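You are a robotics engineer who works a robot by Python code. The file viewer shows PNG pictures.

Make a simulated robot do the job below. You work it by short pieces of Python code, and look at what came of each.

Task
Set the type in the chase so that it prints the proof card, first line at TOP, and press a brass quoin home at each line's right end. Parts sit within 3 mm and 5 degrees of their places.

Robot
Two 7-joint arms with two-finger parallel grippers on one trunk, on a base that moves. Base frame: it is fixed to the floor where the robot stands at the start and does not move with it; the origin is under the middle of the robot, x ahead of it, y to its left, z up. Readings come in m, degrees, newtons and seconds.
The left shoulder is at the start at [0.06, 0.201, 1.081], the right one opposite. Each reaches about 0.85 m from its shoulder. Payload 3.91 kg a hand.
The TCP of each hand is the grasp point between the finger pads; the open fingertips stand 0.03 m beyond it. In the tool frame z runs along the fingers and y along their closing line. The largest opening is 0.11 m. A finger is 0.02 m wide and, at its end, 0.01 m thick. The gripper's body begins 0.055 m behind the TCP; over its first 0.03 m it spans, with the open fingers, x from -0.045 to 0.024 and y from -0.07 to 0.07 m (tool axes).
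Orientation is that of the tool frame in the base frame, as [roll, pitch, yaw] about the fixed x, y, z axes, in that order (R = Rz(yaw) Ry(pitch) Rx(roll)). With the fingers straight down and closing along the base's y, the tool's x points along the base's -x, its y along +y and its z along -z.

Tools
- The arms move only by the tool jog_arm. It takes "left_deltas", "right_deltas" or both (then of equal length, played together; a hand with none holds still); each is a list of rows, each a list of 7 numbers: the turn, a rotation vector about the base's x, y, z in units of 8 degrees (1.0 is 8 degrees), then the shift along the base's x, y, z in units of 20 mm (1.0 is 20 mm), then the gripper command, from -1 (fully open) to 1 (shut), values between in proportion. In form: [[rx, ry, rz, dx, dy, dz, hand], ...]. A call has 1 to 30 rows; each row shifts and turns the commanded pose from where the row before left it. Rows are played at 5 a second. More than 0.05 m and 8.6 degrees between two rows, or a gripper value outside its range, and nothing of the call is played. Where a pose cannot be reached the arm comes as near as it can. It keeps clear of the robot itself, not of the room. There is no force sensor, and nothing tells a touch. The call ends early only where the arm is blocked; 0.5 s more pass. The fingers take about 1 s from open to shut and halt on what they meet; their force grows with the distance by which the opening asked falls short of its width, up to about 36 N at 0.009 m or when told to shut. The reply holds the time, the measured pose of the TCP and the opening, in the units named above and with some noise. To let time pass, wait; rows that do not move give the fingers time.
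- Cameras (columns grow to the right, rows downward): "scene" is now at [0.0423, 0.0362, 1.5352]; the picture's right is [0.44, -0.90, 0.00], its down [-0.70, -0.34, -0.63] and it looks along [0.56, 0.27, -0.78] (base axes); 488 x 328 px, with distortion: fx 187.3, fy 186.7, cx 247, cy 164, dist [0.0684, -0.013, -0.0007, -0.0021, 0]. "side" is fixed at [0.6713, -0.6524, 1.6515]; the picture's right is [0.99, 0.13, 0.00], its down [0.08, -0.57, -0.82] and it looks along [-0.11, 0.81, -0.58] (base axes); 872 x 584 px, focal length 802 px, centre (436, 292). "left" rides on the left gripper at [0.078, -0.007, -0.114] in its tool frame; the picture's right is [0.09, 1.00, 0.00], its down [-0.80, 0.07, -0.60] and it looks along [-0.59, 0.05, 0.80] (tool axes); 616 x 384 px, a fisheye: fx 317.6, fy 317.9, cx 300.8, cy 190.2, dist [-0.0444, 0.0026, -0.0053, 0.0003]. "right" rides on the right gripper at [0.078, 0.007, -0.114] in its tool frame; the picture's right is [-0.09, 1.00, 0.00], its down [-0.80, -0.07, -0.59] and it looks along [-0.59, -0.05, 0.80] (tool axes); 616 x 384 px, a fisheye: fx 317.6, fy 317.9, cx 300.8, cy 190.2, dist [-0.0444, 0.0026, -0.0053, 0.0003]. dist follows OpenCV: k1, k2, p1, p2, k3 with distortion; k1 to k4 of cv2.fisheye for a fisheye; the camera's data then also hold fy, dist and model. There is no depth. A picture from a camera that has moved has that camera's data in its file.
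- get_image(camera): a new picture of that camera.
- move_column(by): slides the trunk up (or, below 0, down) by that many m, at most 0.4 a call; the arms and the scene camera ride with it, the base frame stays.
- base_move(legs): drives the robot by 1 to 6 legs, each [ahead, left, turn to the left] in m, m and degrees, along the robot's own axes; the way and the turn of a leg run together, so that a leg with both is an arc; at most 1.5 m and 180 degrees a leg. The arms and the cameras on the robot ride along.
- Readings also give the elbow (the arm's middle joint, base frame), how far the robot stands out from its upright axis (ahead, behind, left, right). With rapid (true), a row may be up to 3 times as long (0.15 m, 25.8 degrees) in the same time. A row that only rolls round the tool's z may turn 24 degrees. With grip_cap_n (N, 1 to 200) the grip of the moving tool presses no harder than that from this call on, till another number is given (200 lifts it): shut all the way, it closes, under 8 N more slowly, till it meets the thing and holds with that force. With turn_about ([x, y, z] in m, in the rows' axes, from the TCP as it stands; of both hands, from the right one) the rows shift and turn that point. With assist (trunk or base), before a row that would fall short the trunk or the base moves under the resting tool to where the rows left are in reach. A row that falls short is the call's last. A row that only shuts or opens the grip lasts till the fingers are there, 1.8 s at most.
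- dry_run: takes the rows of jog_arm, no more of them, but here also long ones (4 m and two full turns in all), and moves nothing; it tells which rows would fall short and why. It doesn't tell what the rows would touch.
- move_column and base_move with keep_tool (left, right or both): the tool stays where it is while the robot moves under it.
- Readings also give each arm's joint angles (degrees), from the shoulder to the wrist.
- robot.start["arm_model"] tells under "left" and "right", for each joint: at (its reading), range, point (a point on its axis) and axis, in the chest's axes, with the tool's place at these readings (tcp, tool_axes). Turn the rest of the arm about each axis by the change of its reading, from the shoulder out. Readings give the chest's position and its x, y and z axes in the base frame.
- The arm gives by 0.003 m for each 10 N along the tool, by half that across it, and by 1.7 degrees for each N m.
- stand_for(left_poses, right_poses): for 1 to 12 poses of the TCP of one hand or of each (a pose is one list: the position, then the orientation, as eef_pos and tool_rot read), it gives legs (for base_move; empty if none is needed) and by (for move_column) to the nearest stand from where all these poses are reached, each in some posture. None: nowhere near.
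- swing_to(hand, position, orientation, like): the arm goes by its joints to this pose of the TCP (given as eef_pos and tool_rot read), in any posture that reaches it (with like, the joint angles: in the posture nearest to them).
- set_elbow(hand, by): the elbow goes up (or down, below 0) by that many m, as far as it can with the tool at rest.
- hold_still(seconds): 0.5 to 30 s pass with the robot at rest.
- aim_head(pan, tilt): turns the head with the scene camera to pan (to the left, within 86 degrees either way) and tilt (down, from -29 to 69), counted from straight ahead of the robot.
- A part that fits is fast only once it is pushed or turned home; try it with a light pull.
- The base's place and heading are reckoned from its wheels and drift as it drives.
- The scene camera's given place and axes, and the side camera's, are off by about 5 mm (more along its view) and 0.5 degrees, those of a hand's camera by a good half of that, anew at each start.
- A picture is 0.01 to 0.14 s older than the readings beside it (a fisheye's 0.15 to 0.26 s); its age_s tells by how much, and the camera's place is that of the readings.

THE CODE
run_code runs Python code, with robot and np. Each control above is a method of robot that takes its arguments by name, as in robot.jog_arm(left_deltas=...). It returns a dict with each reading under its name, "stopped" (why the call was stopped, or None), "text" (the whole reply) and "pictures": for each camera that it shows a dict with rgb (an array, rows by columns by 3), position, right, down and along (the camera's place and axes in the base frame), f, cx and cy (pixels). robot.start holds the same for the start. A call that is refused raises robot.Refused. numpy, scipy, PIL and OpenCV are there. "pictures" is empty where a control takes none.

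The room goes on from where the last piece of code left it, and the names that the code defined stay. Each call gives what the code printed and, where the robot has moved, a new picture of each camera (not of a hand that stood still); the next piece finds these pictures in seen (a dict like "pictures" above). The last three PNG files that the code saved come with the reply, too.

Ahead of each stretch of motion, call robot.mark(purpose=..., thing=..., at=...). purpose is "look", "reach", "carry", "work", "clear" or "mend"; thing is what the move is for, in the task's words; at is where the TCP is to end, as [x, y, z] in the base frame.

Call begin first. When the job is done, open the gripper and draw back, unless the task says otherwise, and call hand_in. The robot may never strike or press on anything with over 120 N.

Request:
begin()

```text
The code runs in /workdir/runs/start0.
clock: 0.0
left_eef_pos: [0.3485, 0.4761, 1.1455]
left_tool_rot: [-180.0, -0.1, 180.0]
left_finger_gap: 0.1101
left_joint angles: [29.0, 3.0, -0.7, 84.8, -17.5, 82.2, -28.8]
left_elbow: [0.0776, 0.3242, 1.3912]
right_eef_pos: [0.3719, 0.0706, 1.0459]
right_tool_rot: [-179.9, -0.1, 179.9]
right_finger_gap: 0.11
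right_joint angles: [-56.7, 37.8, -16.3, 93.8, -5.3, 63.4, 45.5]
right_elbow: [0.1763, -0.1327, 1.3884]
trunk travel left (down, up): [-0.525, 0.065]
robot x, y, heading: [-0.0006, -0.0002, -0.0]
stands out: [0.425, 0.287, 0.546, 0.296]
chest position: [0.0021, 0.0008, 1.0805]
chest axes: [[1.0, 0.0, -0.0013], [0.0, 1.0, -0.0013], [0.0013, 0.0013, 1.0]]
head pan, tilt: [26.0, 51.1]
at 0 s; pictures: scene, right, left, side
```

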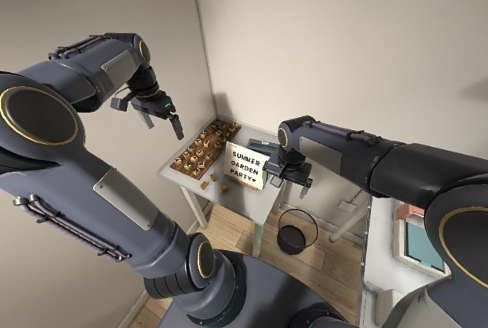

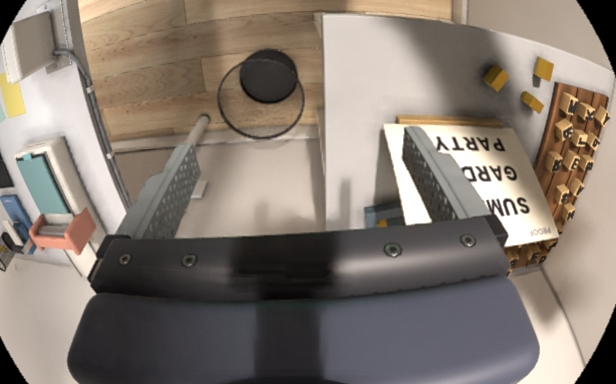

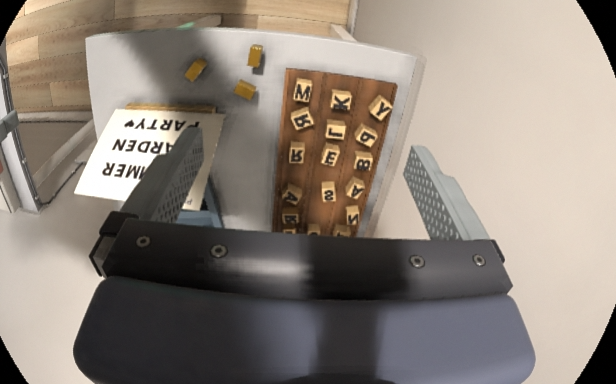

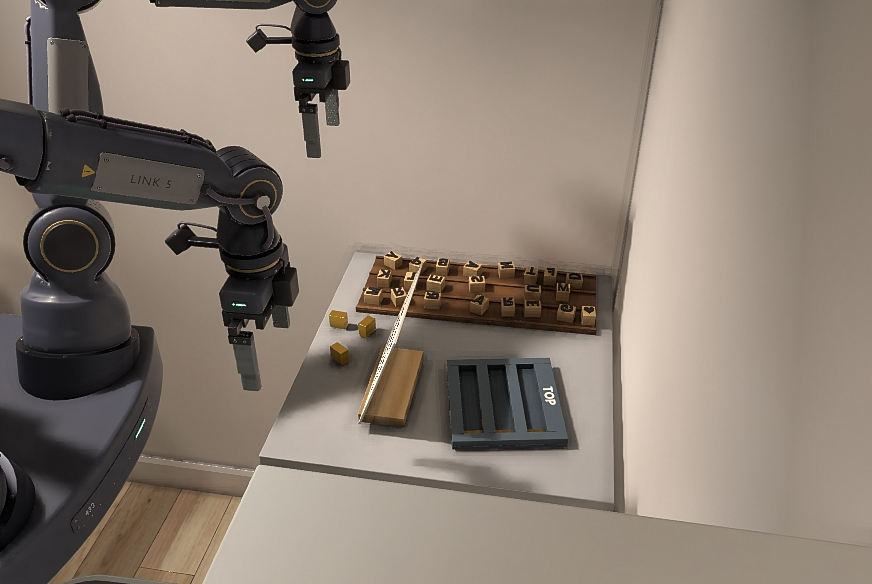

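```python
import cv2, numpy as np
from PIL import Image
st=robot.start
print(st.keys())
for k,v in st['pictures'].items():
    print(k,{a:(b if a!='rgb' else b.shape) for a,b in v.items()})
print(st['arm_model'])
print([m for m in dir(robot) if not m.startswith('_')])
def crop(img,x0,y0,x1,y1,s,name):
    c=img[y0:y1,x0:x1]
    c=cv2.resize(c,None,fx=s,fy=s,interpolation=cv2.INTER_CUBIC)
    Image.fromarray(c).save(name)
    return c
P=st['pictures']
crop(P['side']['rgb'],310,230,630,470,4,'a.png')
crop(P['scene']['rgb'],150,105,310,235,7,'b.png')
crop(P['left']['rgb'],160,30,420,250,4,'c.png')
```

```text
dict_keys(['stopped', 'text', 'clock', 'left_eef_pos', 'left_tool_rot', 'left_finger_gap', 'left_joint angles', 'left_elbow', 'right_eef_pos', 'right_tool_rot', 'right_finger_gap', 'right_joint angles', 'right_elbow', 'trunk travel left (down, up)', 'robot x, y, heading', 'stands out', 'chest position', 'chest axes', 'head pan, tilt', 'pictures', 'arm_model'])
scene {'position': array([0.0423, 0.0362, 1.5352]), 'right': array([ 4.384e-01, -8.988e-01,  6.000e-04]), 'down': array([-0.7   , -0.3418, -0.627 ]), 'along': array([ 0.5638,  0.2745, -0.779 ]), 'f': 187.3, 'cx': 247.0, 'cy': 164.0, 'fy': 186.7, 'dist': array([ 0.0684, -0.013 , -0.0007, -0.0021,  0.    ]), 'model': 'radial', 'age_s': 0.021, 'rgb': (328, 488, 3)}
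right {'position': array([0.2941, 0.0781, 1.1595]), 'right': array([ 8.670e-02,  9.962e-01, -1.000e-04]), 'down': array([ 0.8006, -0.0696,  0.5951]), 'along': array([ 0.5928, -0.0517, -0.8037]), 'f': 317.6, 'cx': 300.8, 'cy': 190.2, 'fy': 317.9, 'dist': array([-0.0444,  0.0026, -0.0053,  0.0003]), 'model': 'fisheye', 'age_s': 0.189, 'rgb': (384, 616, 3)}
left {'position': array([0.269 , 0.4708, 1.2625]), 'right': array([-0.0877,  0.9961, -0.0019]), 'down': array([0.8014, 0.0717, 0.5938]), 'along': array([ 0.5917,  0.0506, -0.8045]), 'f': 317.6, 'cx': 300.8, 'cy': 190.2, 'fy': 317.9, 'dist': array([-0.0444,  0.0026, -0.0053,  0.0003]), 'model': 'fisheye', 'age_s': 0.196, 'rgb': (384, 616, 3)}
side {'position': array([ 0.6713, -0.6524,  1.6515]), 'right': array([0.991 , 0.1337, 0.    ]), 'down': array([ 0.0772, -0.5725, -0.8163]), 'along': array([-0.1091,  0.809 , -0.5776]), 'f': 802.3, 'cx': 436.0, 'cy': 292.0, 'age_s': 0.021, 'rgb': (584, 872, 3)}
{'left': {'at': [28.97, 3.04, -0.71, 84.83, -17.47, 82.23, -28.81], 'range': [[-129.0, 129.0], [-84.0, 118.0], [-147.0, 147.0], [2.0, 152.0], [-164.0, 164.0], [-115.0, 115.0], [-172.0, 172.0]], 'point': [[0.0588, 0.1451, -0.1507], [0.0586, 0.2001, 0.0006], [0.0632, 0.2371, 0.0948], [0.0739, 0.3236, 0.3148], [0.1606, 0.3713, 0.3015], [0.3448, 0.4726, 0.2733], [0.3449, 0.4727, 0.2033]], 'axis': [[-0.0012, 0.3417, 0.9398], [-0.484, 0.8222, -0.2996], [-0.0452, -0.3654, -0.9298], [-0.4948, 0.8167, -0.2969], [-0.8684, -0.4777, 0.1331], [-0.4819, 0.8762, 0.0006], [-0.0016, -0.0016, 1.0]], 'slides': [False, False, False, False, False, False, False], 'tcp': [0.3452, 0.4729, 0.0683], 'tool_axes': [[-1.0, 0.0, -0.0016], [0.0, 1.0, 0.0016], [0.0016, 0.0016, -1.0]]}, 'right': {'at': [-56.71, 37.82, -16.28, 93.75, -5.3, 63.4, 45.47], 'range':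 [[-129.0, 129.0], [-84.0, 118.0], [-147.0, 147.0], [2.0, 152.0], [-164.0, 164.0], [-115.0, 115.0], [-172.0, 172.0]], 'point': [[0.0588, -0.1474, -0.1511], [0.0586, -0.2028, 0.0], [0.0926, -0.1815, 0.0932], [0.1719, -0.132, 0.3105], [0.2346, -0.0683, 0.266], [0.3678, 0.0671, 0.1714], [0.3679, 0.0672, 0.1014]], 'axis': [[0.0012, 0.3441, -0.939], [-0.8362, 0.5153, 0.1877], [0.3353, 0.2094, 0.9186], [-0.681, 0.7276, 0.0827], [0.6277, 0.6382, -0.4459], [-0.713, 0.7012, 0.0], [0.0015, 0.0016, -1.0]], 'slides': [False, False, False, False, False, False, False], 'tcp': [0.3681, 0.0675, -0.0336], 'tool_axes': [[-1.0, -0.0001, -0.0015], [-0.0001, 1.0, 0.0016], [0.0015, 0.0016, -1.0]]}}
['Refused', 'start']
at 0 s; pictures: a.png, b.png, c.png
```

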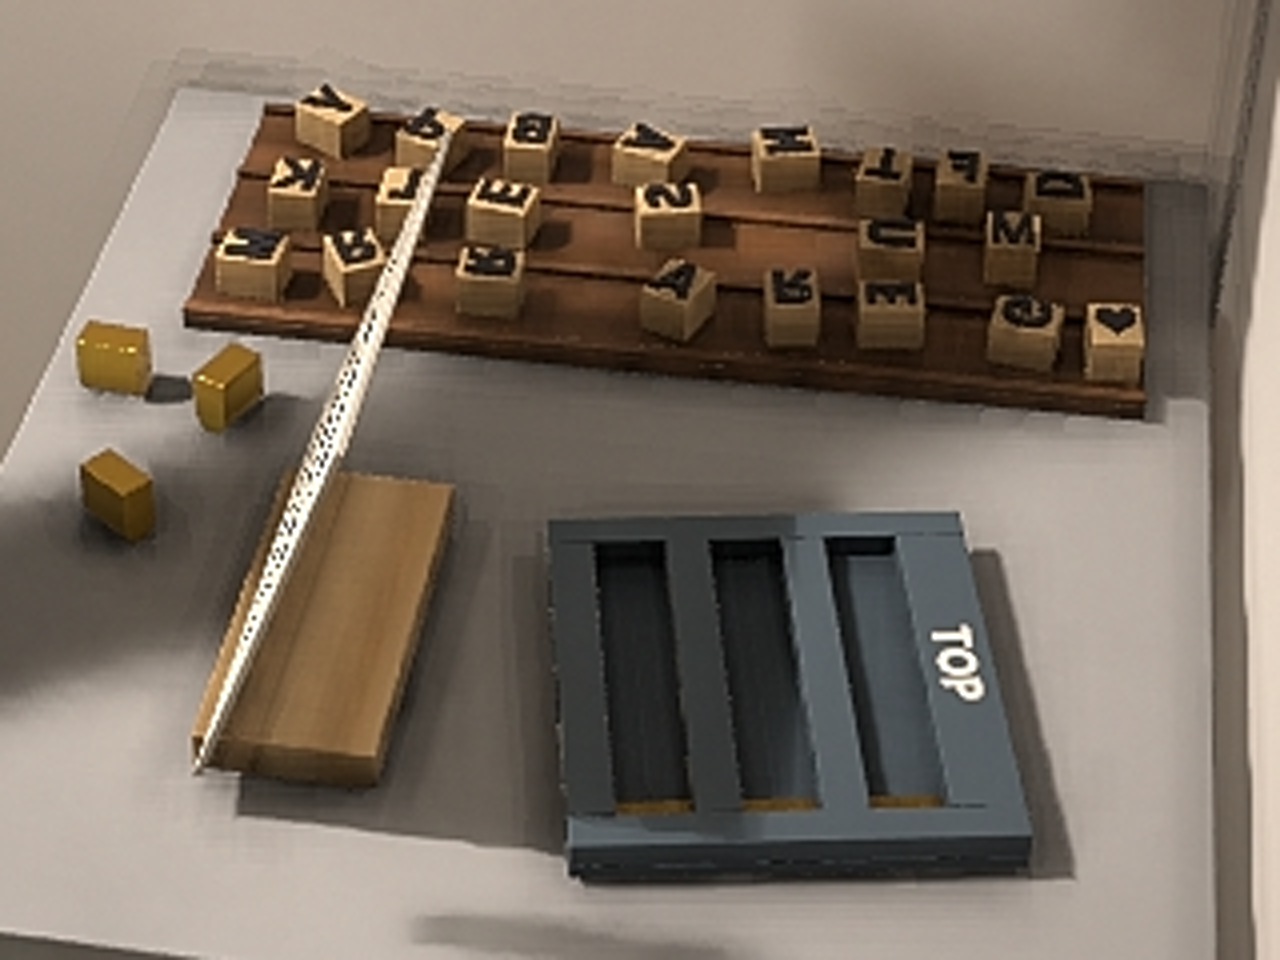

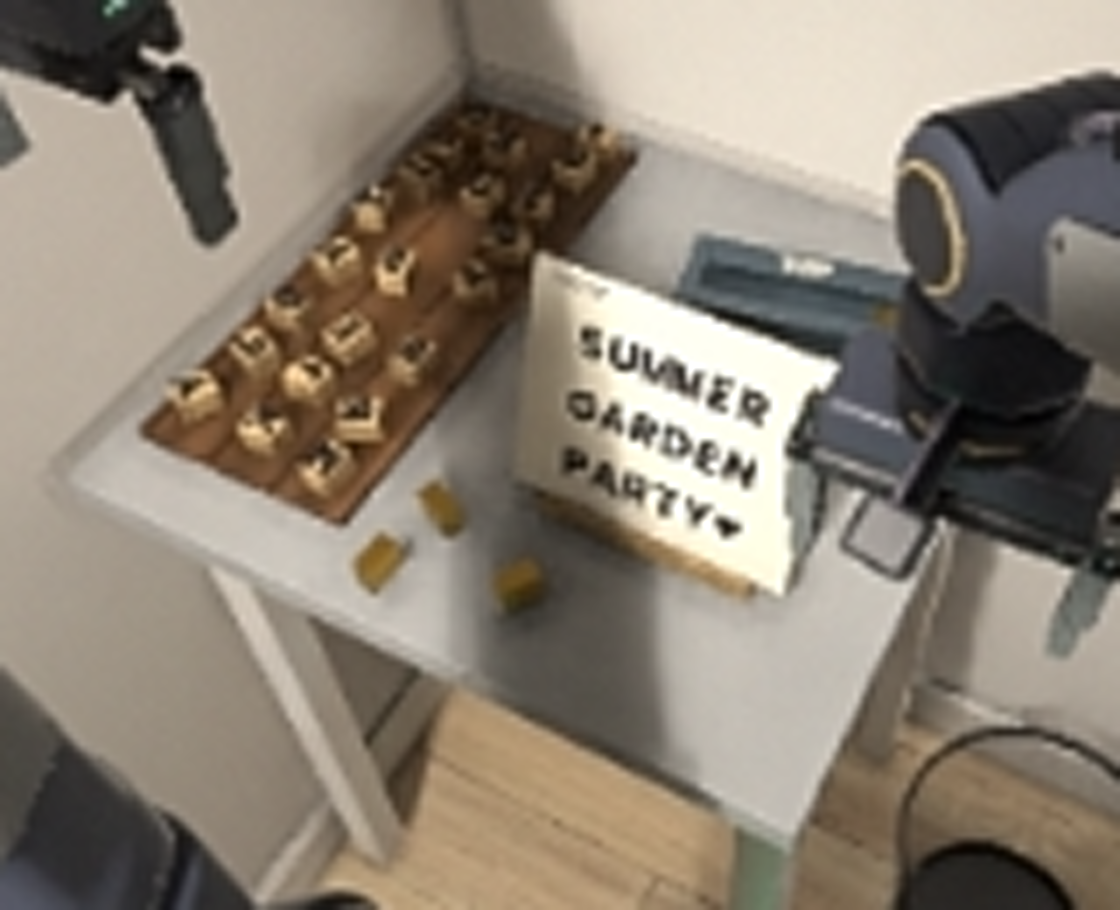

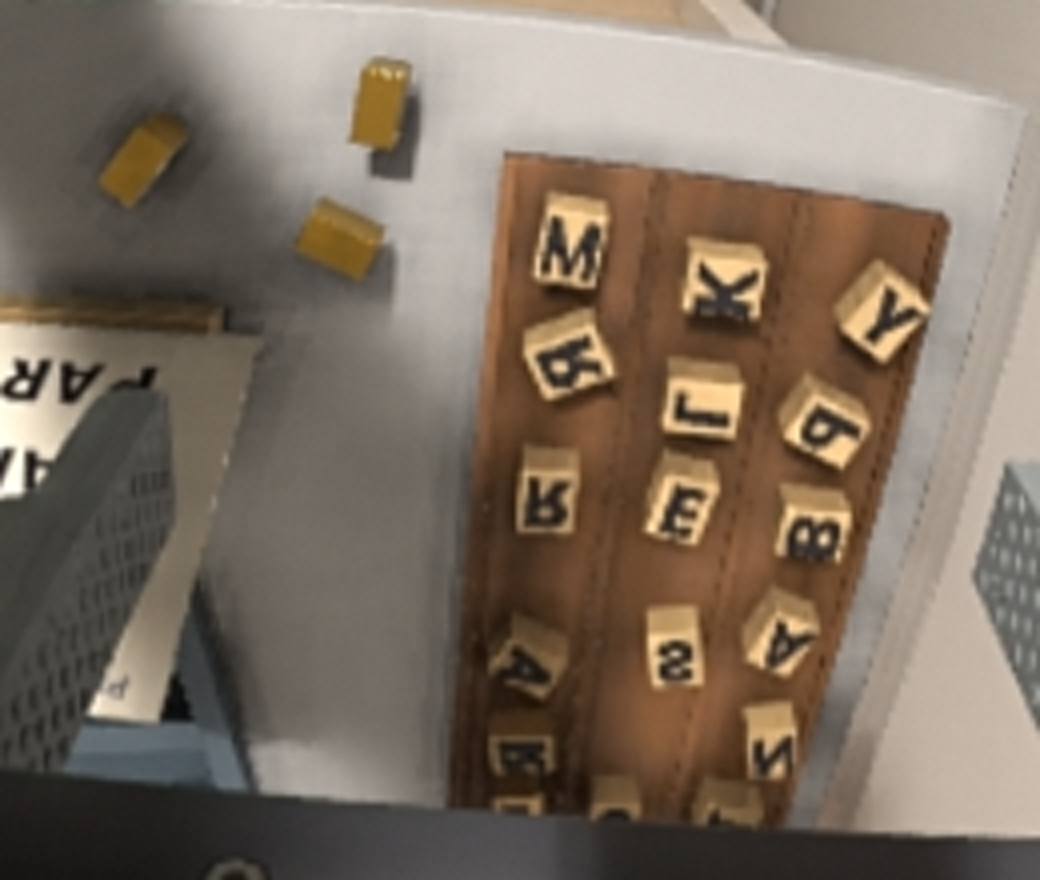

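```python
from scipy.spatial.transform import Rotation as Rot
from scipy.optimize import least_squares
np.set_printoptions(precision=4,suppress=True,linewidth=150)
def camR(c):
    R=np.array([c['right'],c['down'],c['along']],float)
    u,s,vt=np.linalg.svd(R); return u@vt
def Kmat(c): return np.array([[c['f'],0,c['cx']],[0,c.get('fy',c['f']),c['cy']],[0,0,1.]])
def proj(c,X):
    X=np.atleast_2d(np.array(X,float)); Y=(X-np.array(c['position']))@camR(c).T
    m=c.get('model')
    if m=='fisheye':
        r=np.hypot(Y[:,0],Y[:,1]); th=np.arctan2(r,Y[:,2]); k=c['dist']
        td=th*(1+k[0]*th**2+k[1]*th**4+k[2]*th**6+k[3]*th**8)
        s=td/np.maximum(r,1e-12); x=Y[:,0]*s; y=Y[:,1]*s
    else:
        x=Y[:,0]/Y[:,2]; y=Y[:,1]/Y[:,2]
        if m=='radial':
            k1,k2,p1,p2,k3=c['dist']; r2=x*x+y*y; g=1+k1*r2+k2*r2**2+k3*r2**3
            x,y=x*g+2*p1*x*y+p2*(r2+2*x*x), y*g+p1*(r2+2*y*y)+2*p2*x*y
    return np.stack([c['f']*x+c['cx'],c.get('fy',c['f'])*y+c['cy']],1)
def ray(c,uv):
    uv=np.atleast_2d(np.array(uv,float)); m=c.get('model')
    x=(uv[:,0]-c['cx'])/c['f']; y=(uv[:,1]-c['cy'])/c.get('fy',c['f'])
    if m=='fisheye':
        td=np.hypot(x,y); th=td.copy(); k=c['dist']
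        for _ in range(30): th=td/(1+k[0]*th**2+k[1]*th**4+k[2]*th**6+k[3]*th**8)
        s=np.sin(th)/np.maximum(td,1e-12); d=np.stack([x*s,y*s,np.cos(th)],1)
    else:
        if m=='radial':
            p=cv2.undistortPoints(uv.reshape(-1,1,2),Kmat(c),np.array(c['dist'])).reshape(-1,2); x,y=p[:,0],p[:,1]
        d=np.stack([x,y,np.ones_like(x)],1); d/=np.linalg.norm(d,axis=1,keepdims=True)
    return d@camR(c)
def onz(c,uv,z):
    d=ray(c,uv); p=np.array(c['position']); t=(z-p[2])/d[:,2]; return p+d*t[:,None]
def tri(obs):
    A=np.zeros((3,3)); b=np.zeros(3)
    for c,uv in obs:
        d=ray(c,uv)[0]; M=np.eye(3)-np.outer(d,d); A+=M; b+=M@np.array(c['position'])
    X=np.linalg.solve(A,b)
    return X,[np.round(proj(c,X)[0]-np.array(uv),1) for c,uv in obs]
def ortho(c,x0,x1,y0,y1,z,res=0.0005):
    # picture up = +x, picture right = -y
    xs=np.arange(x1,x0,-res); ys=np.arange(y1,y0,-res)
    XX,YY=np.meshgrid(xs,ys,indexing='ij')
    uv=proj(c,np.stack([XX.ravel(),YY.ravel(),np.full(XX.size,z)],1)).astype(np.float32)
    return cv2.remap(c['rgb'],uv[:,0].reshape(XX.shape),uv[:,1].reshape(XX.shape),cv2.INTER_CUBIC)
def save(img,name): Image.fromarray(np.clip(img,0,255).astype(np.uint8)).save(name)
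r=robot.get_image(camera='side'); print(r.keys(), r['text'])
def grab(cam,n=4):
    acc=[];cs=[]
    for i in range(n):
        r=robot.get_image(camera=cam); c=r['pictures'][cam]; acc.append(c['rgb'].astype(np.float32)); cs.append(c)
    c=dict(cs[-1]); c['rgb']=np.clip(np.mean(acc,0)+.5,0,255).astype(np.uint8)
    for k in ['position','right','down','along']: c[k]=np.mean([q[k] for q in cs],0)
    return c
S0={k:grab(k,6) for k in ['side','scene','left','right']}
for k in S0: print(k,S0[k]['position'],S0[k]['along'])
# tray corners
print(tri([(S0['side'],(310+186/4,230+308/4)),(S0['left'],(160+505/4,30+153/4)),(S0['scene'],(150+340/7,105+520/7))]))
print(tri([(S0['side'],(310+266/4,230+105/4)),(S0['left'],(160+945/4,30+213/4)),(S0['scene'],(150+142/7,105+432/7))]))
print('table corner',tri([(S0['side'],(260,456)),(S0['left'],(86,36)),(S0['right'],(322,14)),(S0['scene'],(150+790/7,105+835/7))]))
print('M',tri([(S0['side'],(310+252/4,230+243/4)),(S0['left'],(160+570/4,30+252/4))]))
print('S',tri([(S0['side'],(310+668/4,230+197/4)),(S0['left'],(160+675/4,30+660/4))]))
crop(S0['side']['rgb'],350,240,490,330,8,'a.png');
crop(S0['side']['rgb'],470,245,610,340,8,'b.png');
crop(S0['side']['rgb'],435,345,585,460,8,'c.png');
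```

```text
dict_keys(['stopped', 'text', 'taken', 'pictures']) taken
side [ 0.6713 -0.6524  1.6515] [-0.1091  0.809  -0.5776]
scene [0.0423 0.0362 1.5352] [ 0.5638  0.2745 -0.779 ]
left [0.269  0.4708 1.2625] [ 0.5917  0.0506 -0.8045]
right [0.2941 0.0781 1.1595] [ 0.5928 -0.0517 -0.8037]
(array([0.3836, 0.4556, 0.8136]), [array([1.7, 0.6]), array([-2.5, -0.9]), array([-0.9, -0.1])])
(array([0.3862, 0.6197, 0.8153]), [array([1. , 0.6]), array([-2.3, -1.1]), array([-0.9, -0.4])])
table corner (array([0.3208, 0.1032, 0.7998]), [array([2.8, 1.6]), array([-2.7,  1.4]), array([ 3.8, -1.9]), array([-0.4,  0.8])])
M (array([0.4098, 0.4833, 0.8354]), [array([ 2.3, -1.1]), array([-1.1, -2.9])])
S (array([0.5866, 0.5444, 0.8346]), [array([ 1.1, -1. ]), array([-0.6, -1.4])])
at 0 s; pictures: a.png, b.png, c.png
```

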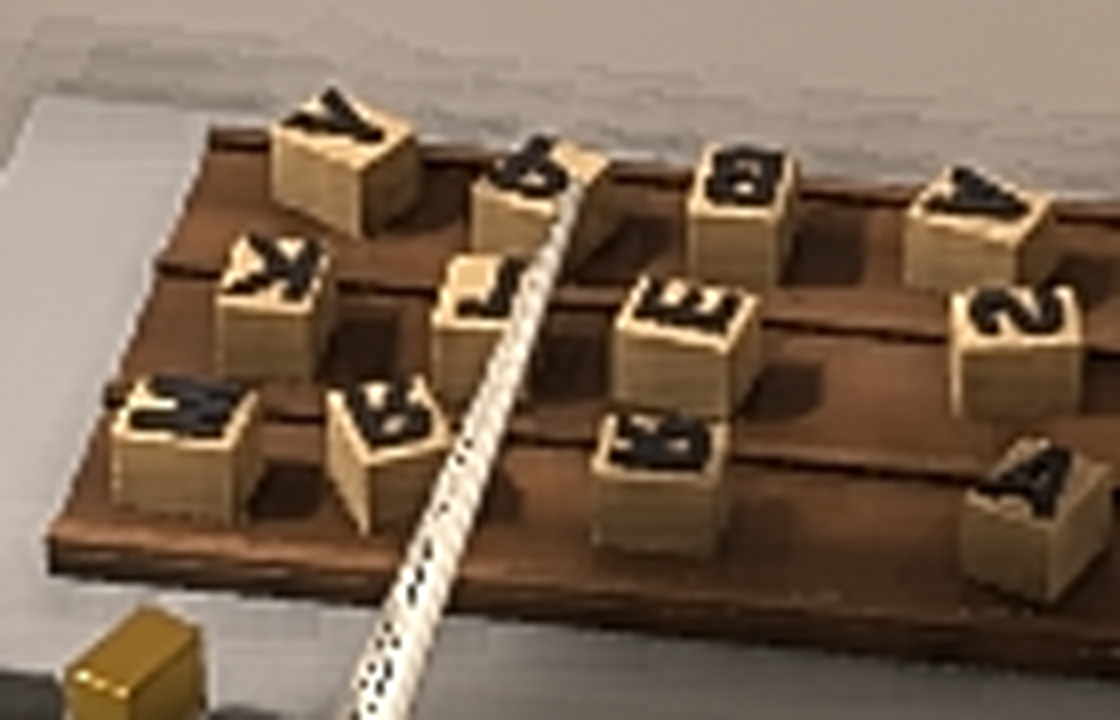

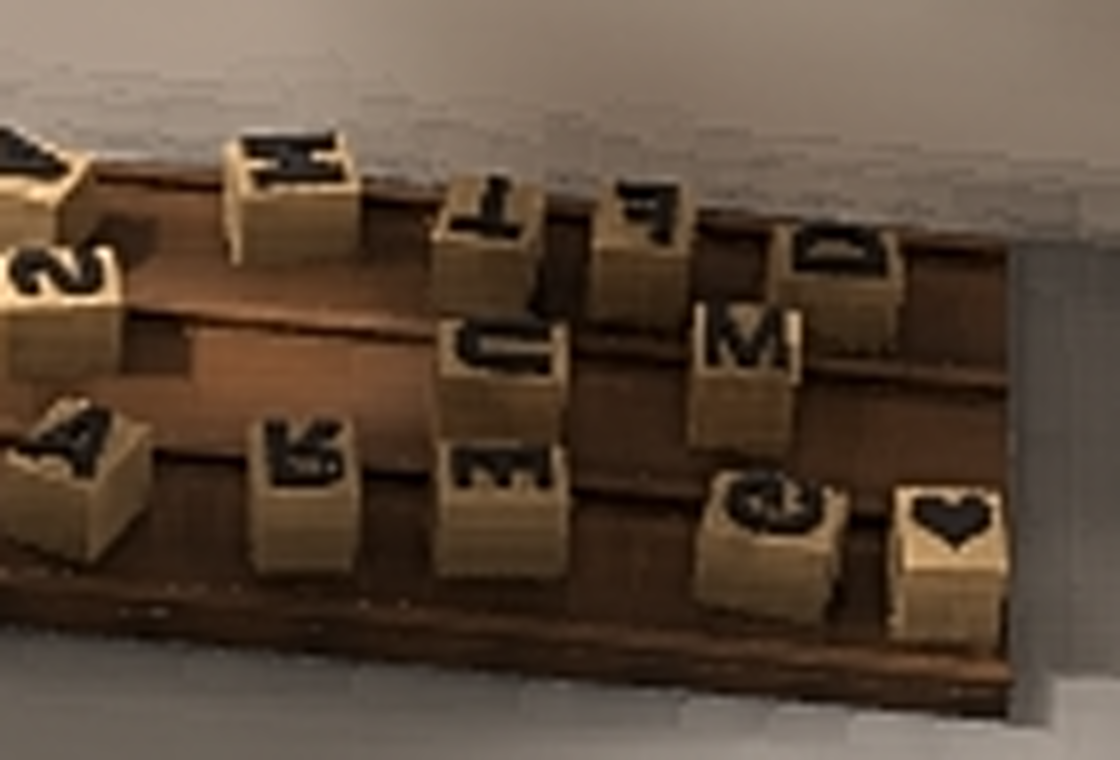

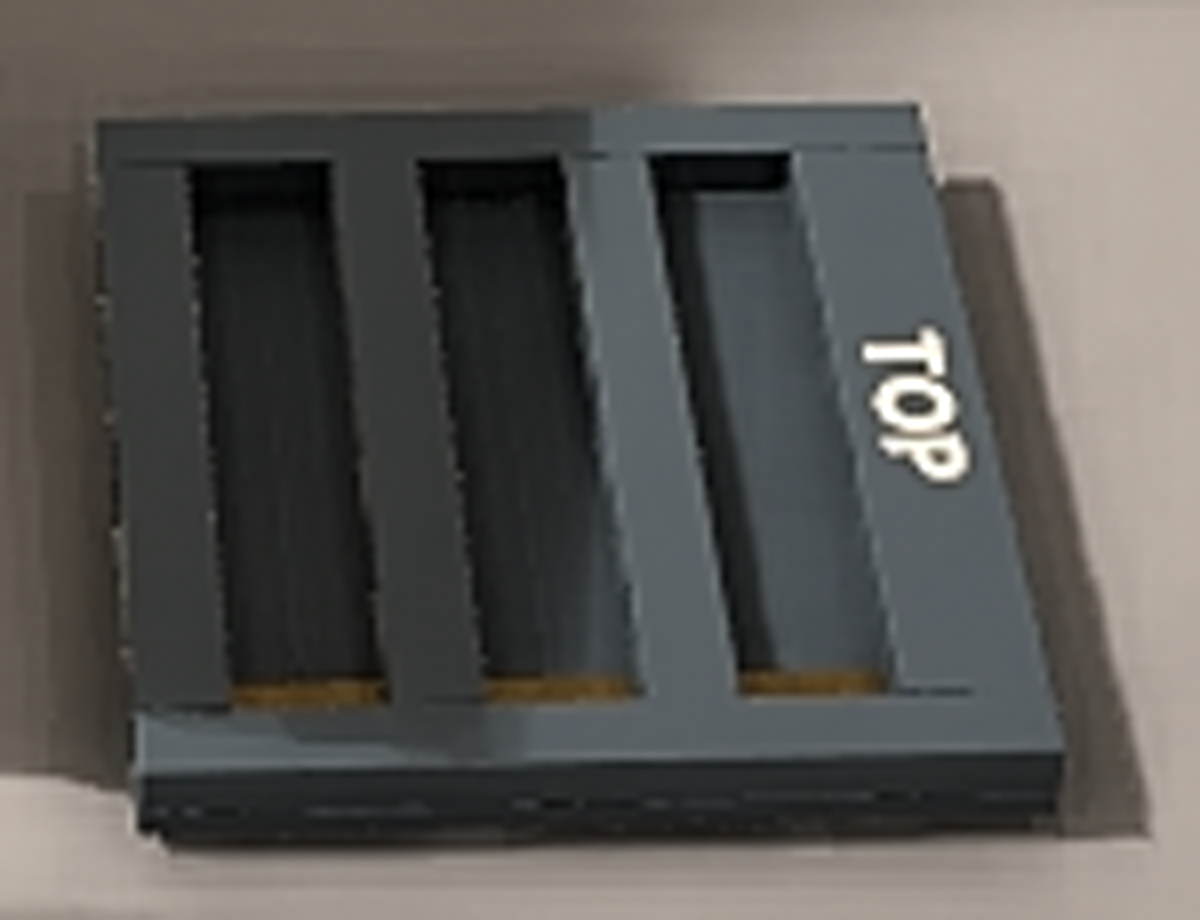

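```python
def grid(img,x0,x1,y0,y1,res,step=0.05):
    img=img.copy()
    for x in np.arange(np.ceil(x0/step)*step,x1,step):
        r=int(round((x1-x)/res)); cv2.line(img,(0,r),(12,r),(255,0,0),1); cv2.putText(img,'%.3f'%x,(14,r+4),0,0.4,(255,0,0),1)
    for y in np.arange(np.ceil(y0/step)*step,y1,step):
        r=int(round((y1-y)/res)); cv2.line(img,(r,0),(r,12),(255,0,0),1); cv2.putText(img,'%.3f'%y,(r-18,24),0,0.4,(255,0,0),1)
    return img
b=(0.3,0.86,0.08,0.68)
save(grid(ortho(S0['side'],*b,0.835),*b,0.0005),'a.png')
save(grid(ortho(S0['left'],*b,0.835),*b,0.0005),'b.png')
c=S0['side']
pts=np.array([(97,122),(918,103),(1064,752),(137,775),(188,165),(330,162),(391,703),(231,712),(417,160),(560,156),(642,697),(484,703),(648,155),(790,152),(893,690),(738,697)])/8+[435,345]-0.4375
for z in (0.82,):
    print(onz(c,pts,z))
print('card', tri([(S0['side'],(310+447/4,230+130/4)),(S0['left'],(160+160/4,30+720/4)),(S0['scene'],(150+535/7,105+253/7))]))
print('card', tri([(S0['side'],(310+345/4,230+450/4)),(S0['left'],(75,193)),(S0['scene'],(150+838/7,105+365/7))]))
print('card', tri([(S0['side'],(310+197/4,230+772/4)),(S0['left'],(116,109)),(S0['right'],(384,124)),(S0['scene'],(150+785/7,105+595/7))]))
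```

```text
[[0.5564 0.3279 0.82  ]
 [0.7192 0.3559 0.82  ]
 [0.7485 0.1786 0.82  ]
 [0.5854 0.1509 0.82  ]
 [0.5759 0.3172 0.82  ]
 [0.6038 0.3219 0.82  ]
 [0.6286 0.1747 0.82  ]
 [0.6003 0.1686 0.82  ]
 [0.6209 0.3248 0.82  ]
 [0.649  0.3299 0.82  ]
 [0.6732 0.1822 0.82  ]
 [0.6452 0.1769 0.82  ]
 [0.6663 0.3325 0.82  ]
 [0.6943 0.3372 0.82  ]
 [0.718  0.19   0.82  ]
 [0.6904 0.1845 0.82  ]]
card (array([0.5158, 0.3662, 0.9792]), [array([ 2.6, -0.7]), array([-2.6, -1.6]), array([-0.7,  0.2])])
card (array([0.5111, 0.1684, 0.9788]), [array([ 3. , -0.3]), array([-2. , -0.1]), array([-0.7,  0.6])])
card (array([0.4532, 0.1665, 0.8203]), [array([3.4, 1.7]), array([-3.2,  0.4]), array([ 2.1, -1.3]), array([-0.9,  0.3])])
at 0 s; pictures: a.png, b.png
```

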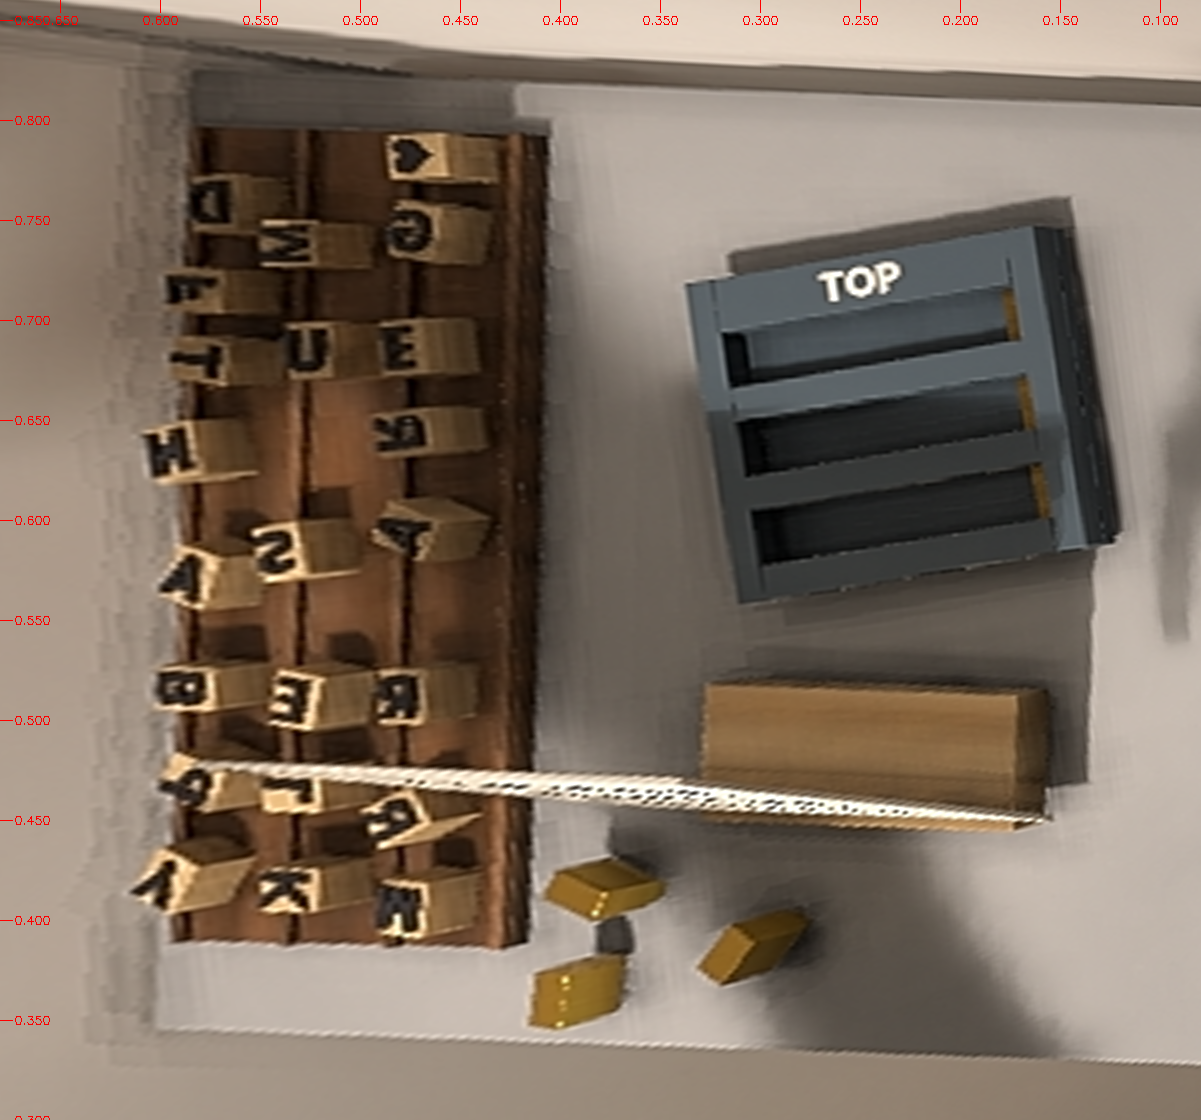

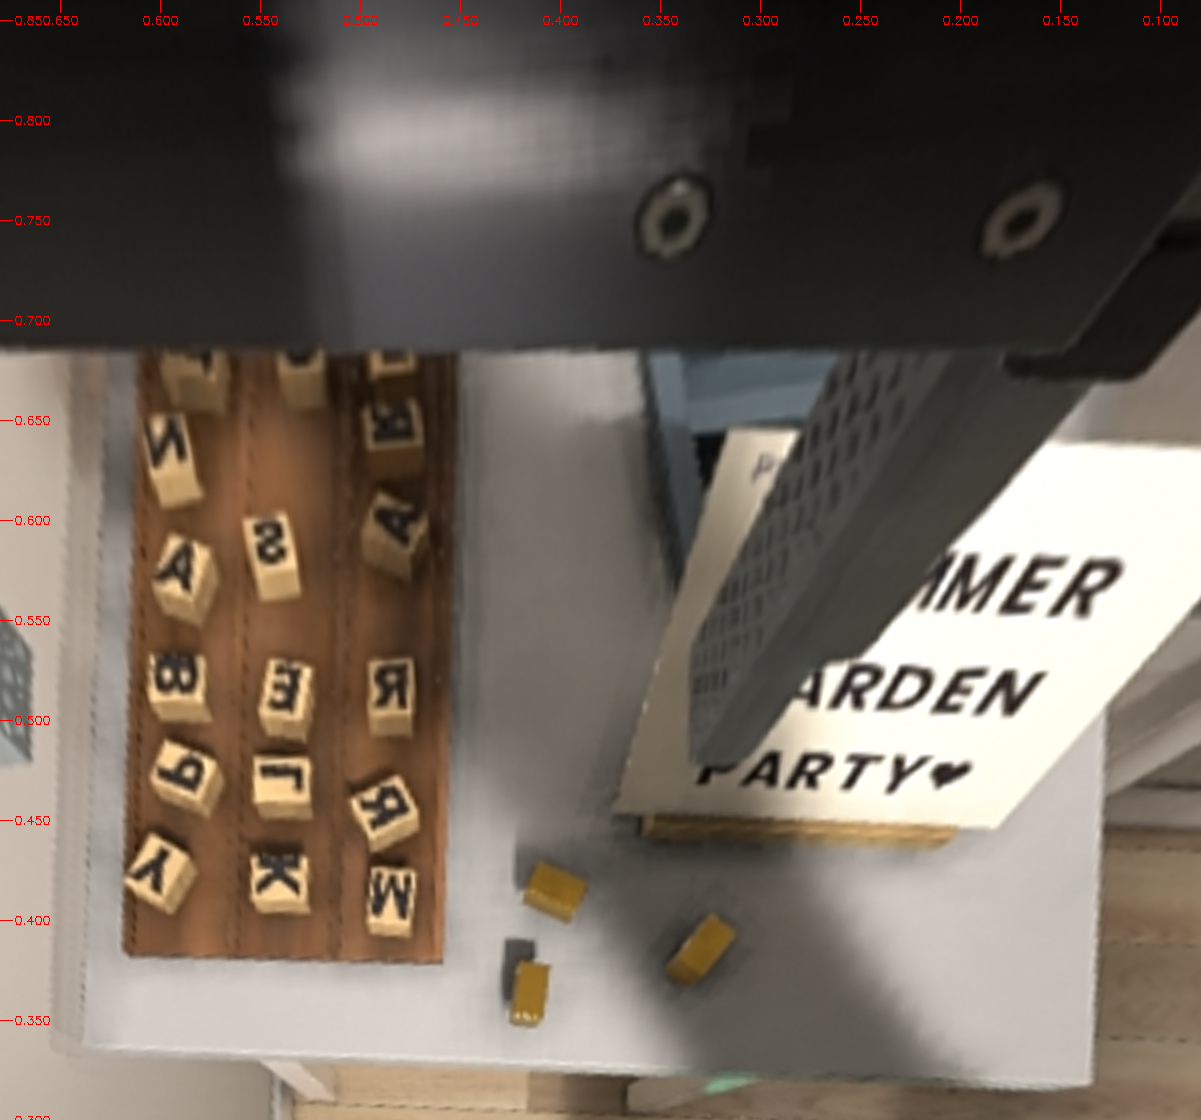

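```python
def cropg(img,x0,y0,x1,y1,s,name=None,step=20,gam=1.0):
    c=img[y0:y1,x0:x1]
    c=cv2.resize(c,None,fx=s,fy=s,interpolation=cv2.INTER_CUBIC)
    if gam!=1: c=(255*(c/255.)**gam).astype(np.uint8)
    c=np.ascontiguousarray(c)
    for x in range(int(np.ceil(x0/step)*step),x1,step):
        X=int((x-x0+.5)*s); cv2.line(c,(X,0),(X,8),(255,0,0),1); cv2.putText(c,str(x),(X-12,20),0,0.4,(255,0,0),1)
    for y in range(int(np.ceil(y0/step)*step),y1,step):
        Y=int((y-y0+.5)*s); cv2.line(c,(0,Y),(8,Y),(255,0,0),1); cv2.putText(c,str(y),(10,Y+4),0,0.4,(255,0,0),1)
    if name: save(c,name)
    return c
cropg(S0['side']['rgb'],140,130,340,400,4,'a.png',gam=0.6)
cropg(S0['scene']['rgb'],0,0,488,328,3,'b.png',gam=0.7)
cropg(S0['side']['rgb'],520,0,760,560,2,'c.png',gam=0.8);
```

```text
at 0 s; pictures: a.png, b.png, c.png
```

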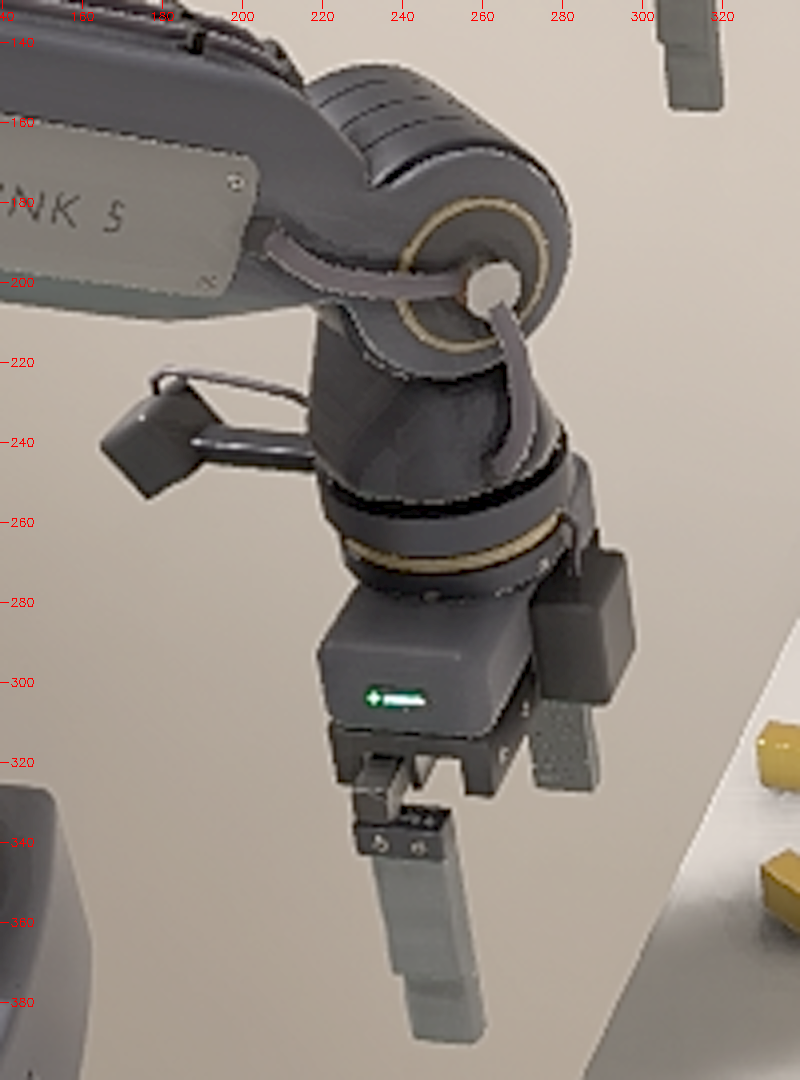

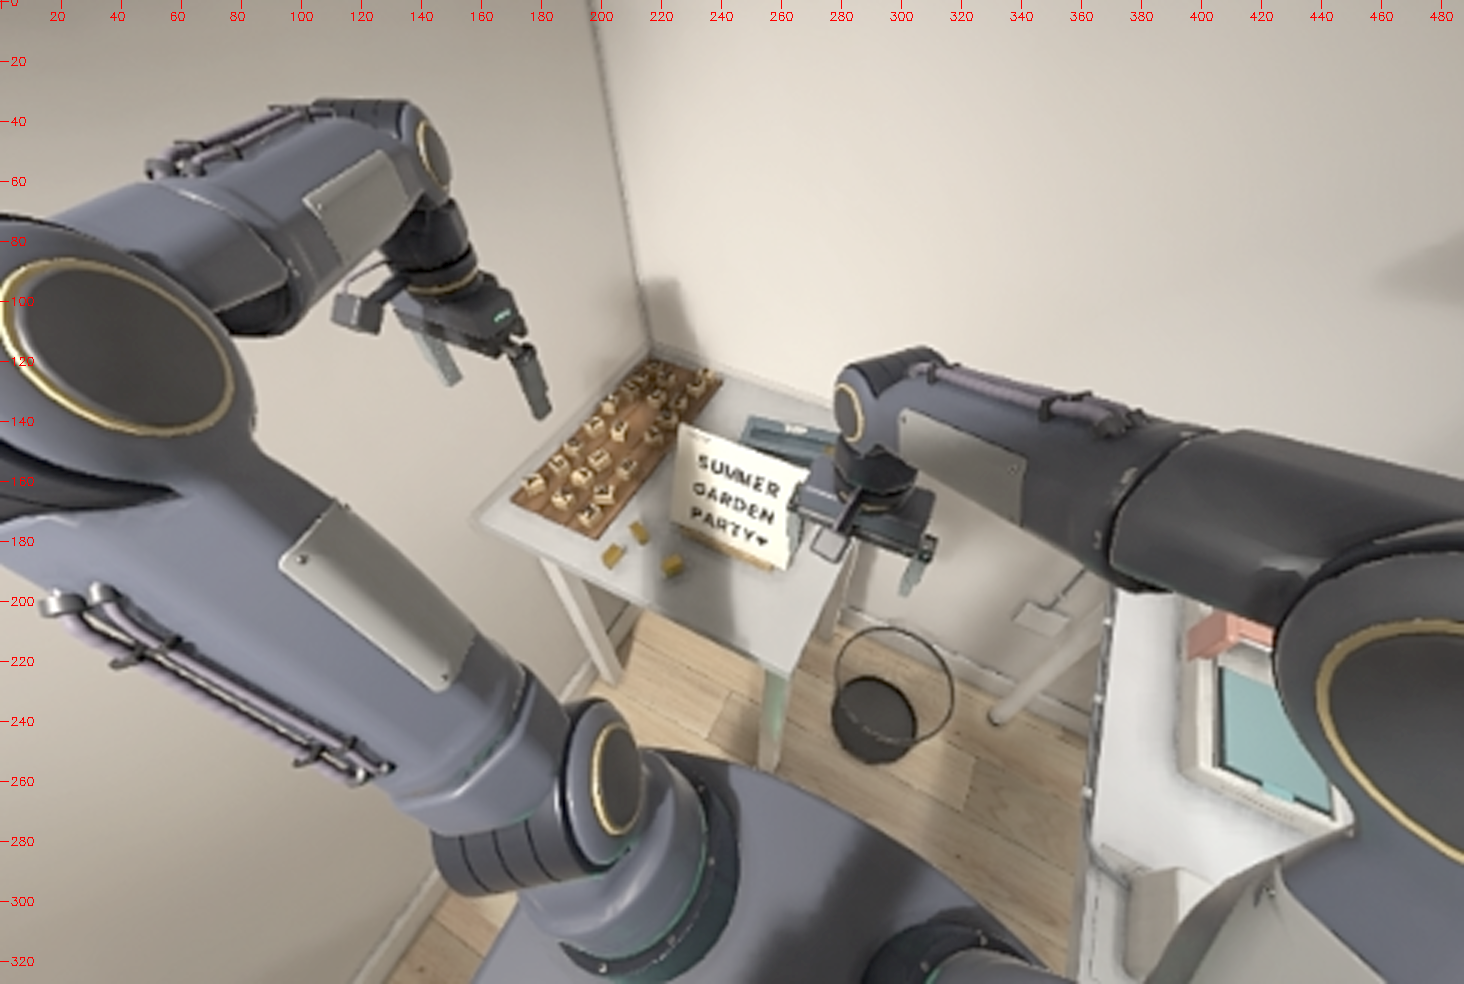

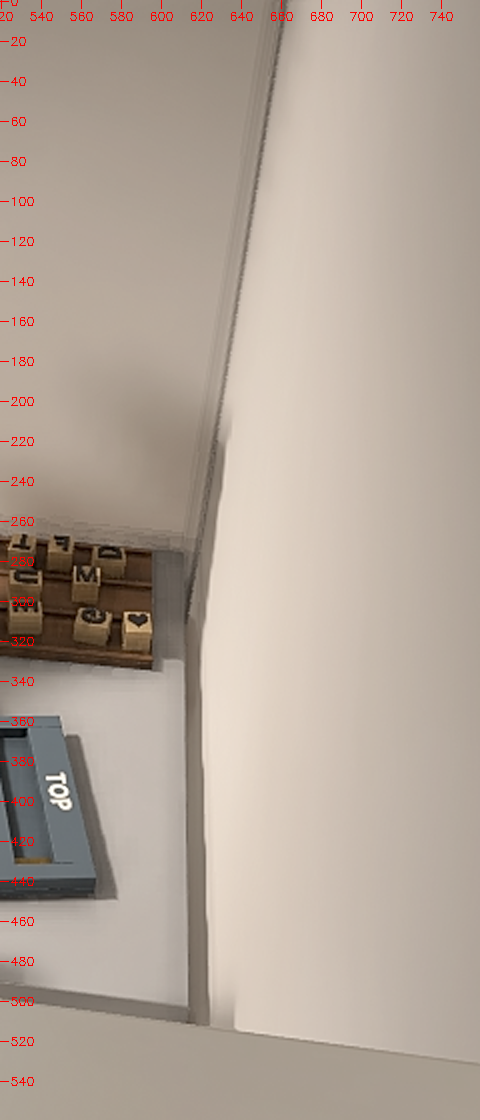

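```python
def az(c,uvs):
    d=ray(c,uvs); return np.degrees(np.arctan2(d[:,1],d[:,0]))
a1=az(S0['side'],[(661,5),(647,100),(632,200),(617,290)]); a2=az(S0['scene'],[(197,5),(203,45),(210,85),(216,112)])
print(a1,a2)
def isect(p,a,q,b):
    A=np.array([[np.cos(a),-np.cos(b)],[np.sin(a),-np.sin(b)]]); t=np.linalg.solve(A,np.array(q[:2])-p[:2]); return p[:2]+t[0]*np.array([np.cos(a),np.sin(a)])
print(isect(S0['side']['position'],np.radians(a1.mean()),S0['scene']['position'],np.radians(a2.mean())))
# baseboard / floor junctions
print('floor pts scene',onz(S0['scene'],[(138,327),(165,290),(205,227),(214,205),(283,214),(320,228),(358,245)],0))
print('right cam floor',onz(S0['right'],[(113,142),(170,133),(310,126),(455,22)],0))
print('table',onz(S0['side'],[(355,252),(260,456),(613,503),(612,330),(611,275)],0.8))
print('table',onz(S0['scene'],[(159,173),(263,224),(218,119)],0.8))
print('table',onz(S0['left'],[(86,36),(416,56),(370,235)],0.8))
def tool_R(psi):  # fingers down, tool x (camera side) at azimuth psi (deg)
    c,s=np.cos(np.radians(psi)),np.sin(np.radians(psi))
    x=np.array([c,s,0]); z=np.array([0,0,-1.]); return np.stack([x,np.cross(z,x),z],1)
def rpy(R): return list(Rot.from_matrix(R).as_euler('xyz',degrees=True))
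def pose(p,psi): return list(map(float,p))+list(map(float,rpy(tool_R(psi))))
ps=[pose((0.782,0.49,0.85),180),pose((0.758,0.595,0.85),-90),pose((0.42,0.6,0.85),-140),pose((0.7,0.2,0.85),-80),pose((0.7,0.33,0.85),100),pose((0.59,0.2,0.85),-80),pose((0.36,0.41,0.85),-90),pose((0.782,0.49,0.92),180),pose((0.758,0.595,0.92),-90)]
r=robot.stand_for(left_poses=ps); print(r['text'])
```

```text
[82.3506 82.278  82.2092 82.2587] [37.3772 37.5737 37.5142 36.9954]
[0.8482 0.6516]
floor pts scene [[-0.2607  0.61    0.    ]
 [-0.0565  0.5924  0.    ]
 [ 0.4042  0.5944  0.    ]
 [ 0.6023  0.6347  0.    ]
 [ 0.7909  0.0549  0.    ]
 [ 0.8106 -0.2531  0.    ]
 [ 0.8094 -0.5356  0.    ]]
right cam floor [[ 0.792  -0.8524  0.    ]
 [ 0.7957 -0.5309  0.    ]
 [ 0.834   0.068   0.    ]
 [ 0.402   0.662   0.    ]]
table [[0.3335 0.6544 0.8   ]
 [0.3159 0.1055 0.8   ]
 [0.8108 0.0869 0.8   ]
 [0.826  0.4684 0.8   ]
 [0.8315 0.6397 0.8   ]]
table [[0.3403 0.6481 0.8   ]
 [0.3257 0.1029 0.8   ]
 [0.8185 0.6142 0.8   ]]
table [[0.3192 0.11   0.8   ]
 [0.3413 0.652  0.8   ]
 [0.7115 0.6533 0.8   ]]
legs: [[0.075, 0.3, 0.0], [0.0, 0.0, -30.0]]
by: -0.2
at 0 s; pictures: scene, side
```

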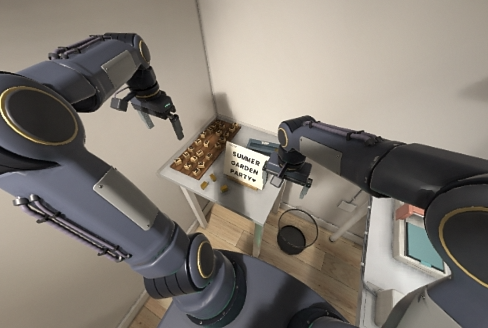

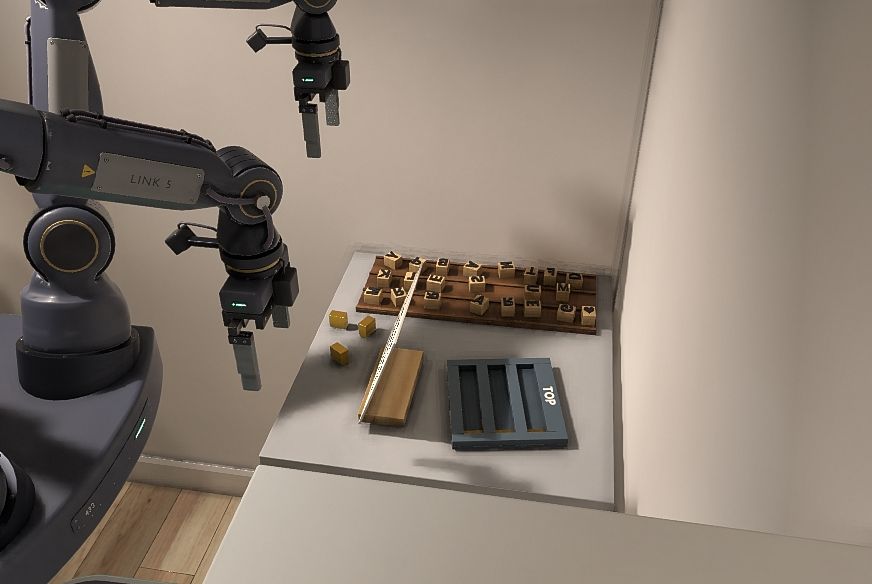

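```python
cropg(S0['side']['rgb'],0,300,300,584,3,'a.png',gam=0.6)
cropg(S0['left']['rgb'],0,0,616,384,2,'b.png',gam=0.6)
for z in (0.85,0.9,0.93): print(z,onz(S0['side'],[(152,327),(160,360),(155,400),(130,450),(80,505),(10,560)],z)[:,:2].ravel())
for z in (0.1,0.2,0.3): print(z,onz(S0['side'],[(75,581),(100,577),(135,581)],z)[:,:2].ravel())
for z in (0.85,0.9,0.93): print(z,onz(S0['scene'],[(215,249),(255,256),(290,275),(320,298),(348,326)],z)[:,:2].ravel())
def Rtool(rot): return Rot.from_euler('xyz',rot,degrees=True).as_matrix()
RL=Rtool(st['left_tool_rot']); pL=np.array(st['left_eef_pos'])
c=S0['left']; print('cam in tool',RL.T@(c['position']-pL), camR(c)@RL)
def on_toolx(c,uv,x,R,p):
    d=ray(c,uv)@R; o=R.T@(c['position']-p); t=(x-o[0])/d[:,0]; return o+d*t[:,None]
print(on_toolx(c,[(105,277),(510,294),(74,350),(535,358),(130,228),(497,243)],0.024,RL,pL))
print(on_toolx(c,[(198,127),(203,133),(411,146),(405,158),(100,240),(510,270)],0.01,RL,pL))
```

```text
0.85 [ 0.0746  0.3104  0.1217  0.2329  0.1516  0.1463  0.1591  0.048   0.1382 -0.0493  0.0968 -0.137 ]
0.9 [ 0.1118  0.2504  0.156   0.1777  0.184   0.0965  0.191   0.0043  0.1714 -0.087   0.1326 -0.1692]
0.93 [ 0.1341  0.2143  0.1766  0.1446  0.2034  0.0666  0.2102 -0.0219  0.1914 -0.1095  0.1541 -0.1885]
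0.1 [-0.2671  0.3134 -0.217   0.3305 -0.1352  0.3312]
0.2 [-0.2066  0.2512 -0.1597  0.2671 -0.0832  0.2678]
0.3 [-0.1461  0.1889 -0.1025  0.2038 -0.0312  0.2044]
0.85 [ 0.1561  0.2119  0.1956  0.0806  0.1954 -0.0397  0.1799 -0.1344  0.1536 -0.2129]
0.9 [ 0.1478  0.1991  0.1844  0.0773  0.1842 -0.0342  0.1698 -0.122   0.1455 -0.1947]
0.93 [ 0.1428  0.1914  0.1777  0.0754  0.1775 -0.0309  0.1638 -0.1145  0.1406 -0.1838]
cam in tool [ 0.0797 -0.0053 -0.1169] [[ 0.0877  0.9961  0.002 ]
 [-0.8003  0.0717 -0.5952]
 [-0.5931  0.0506  0.8035]]
[[ 0.024  -0.0459 -0.0805]
 [ 0.024   0.0547 -0.0805]
 [ 0.024  -0.0463 -0.101 ]
 [ 0.024   0.0549 -0.101 ]
 [ 0.024  -0.0457 -0.0636]
 [ 0.024   0.0595 -0.0612]]
[[ 0.01   -0.0522  0.0254]
 [ 0.01   -0.0476  0.0189]
 [ 0.01    0.0584  0.0233]
 [ 0.01    0.0509  0.0096]
 [ 0.01   -0.0649 -0.0575]
 [ 0.01    0.0753 -0.061 ]]
at 0 s; pictures: a.png, b.png
```

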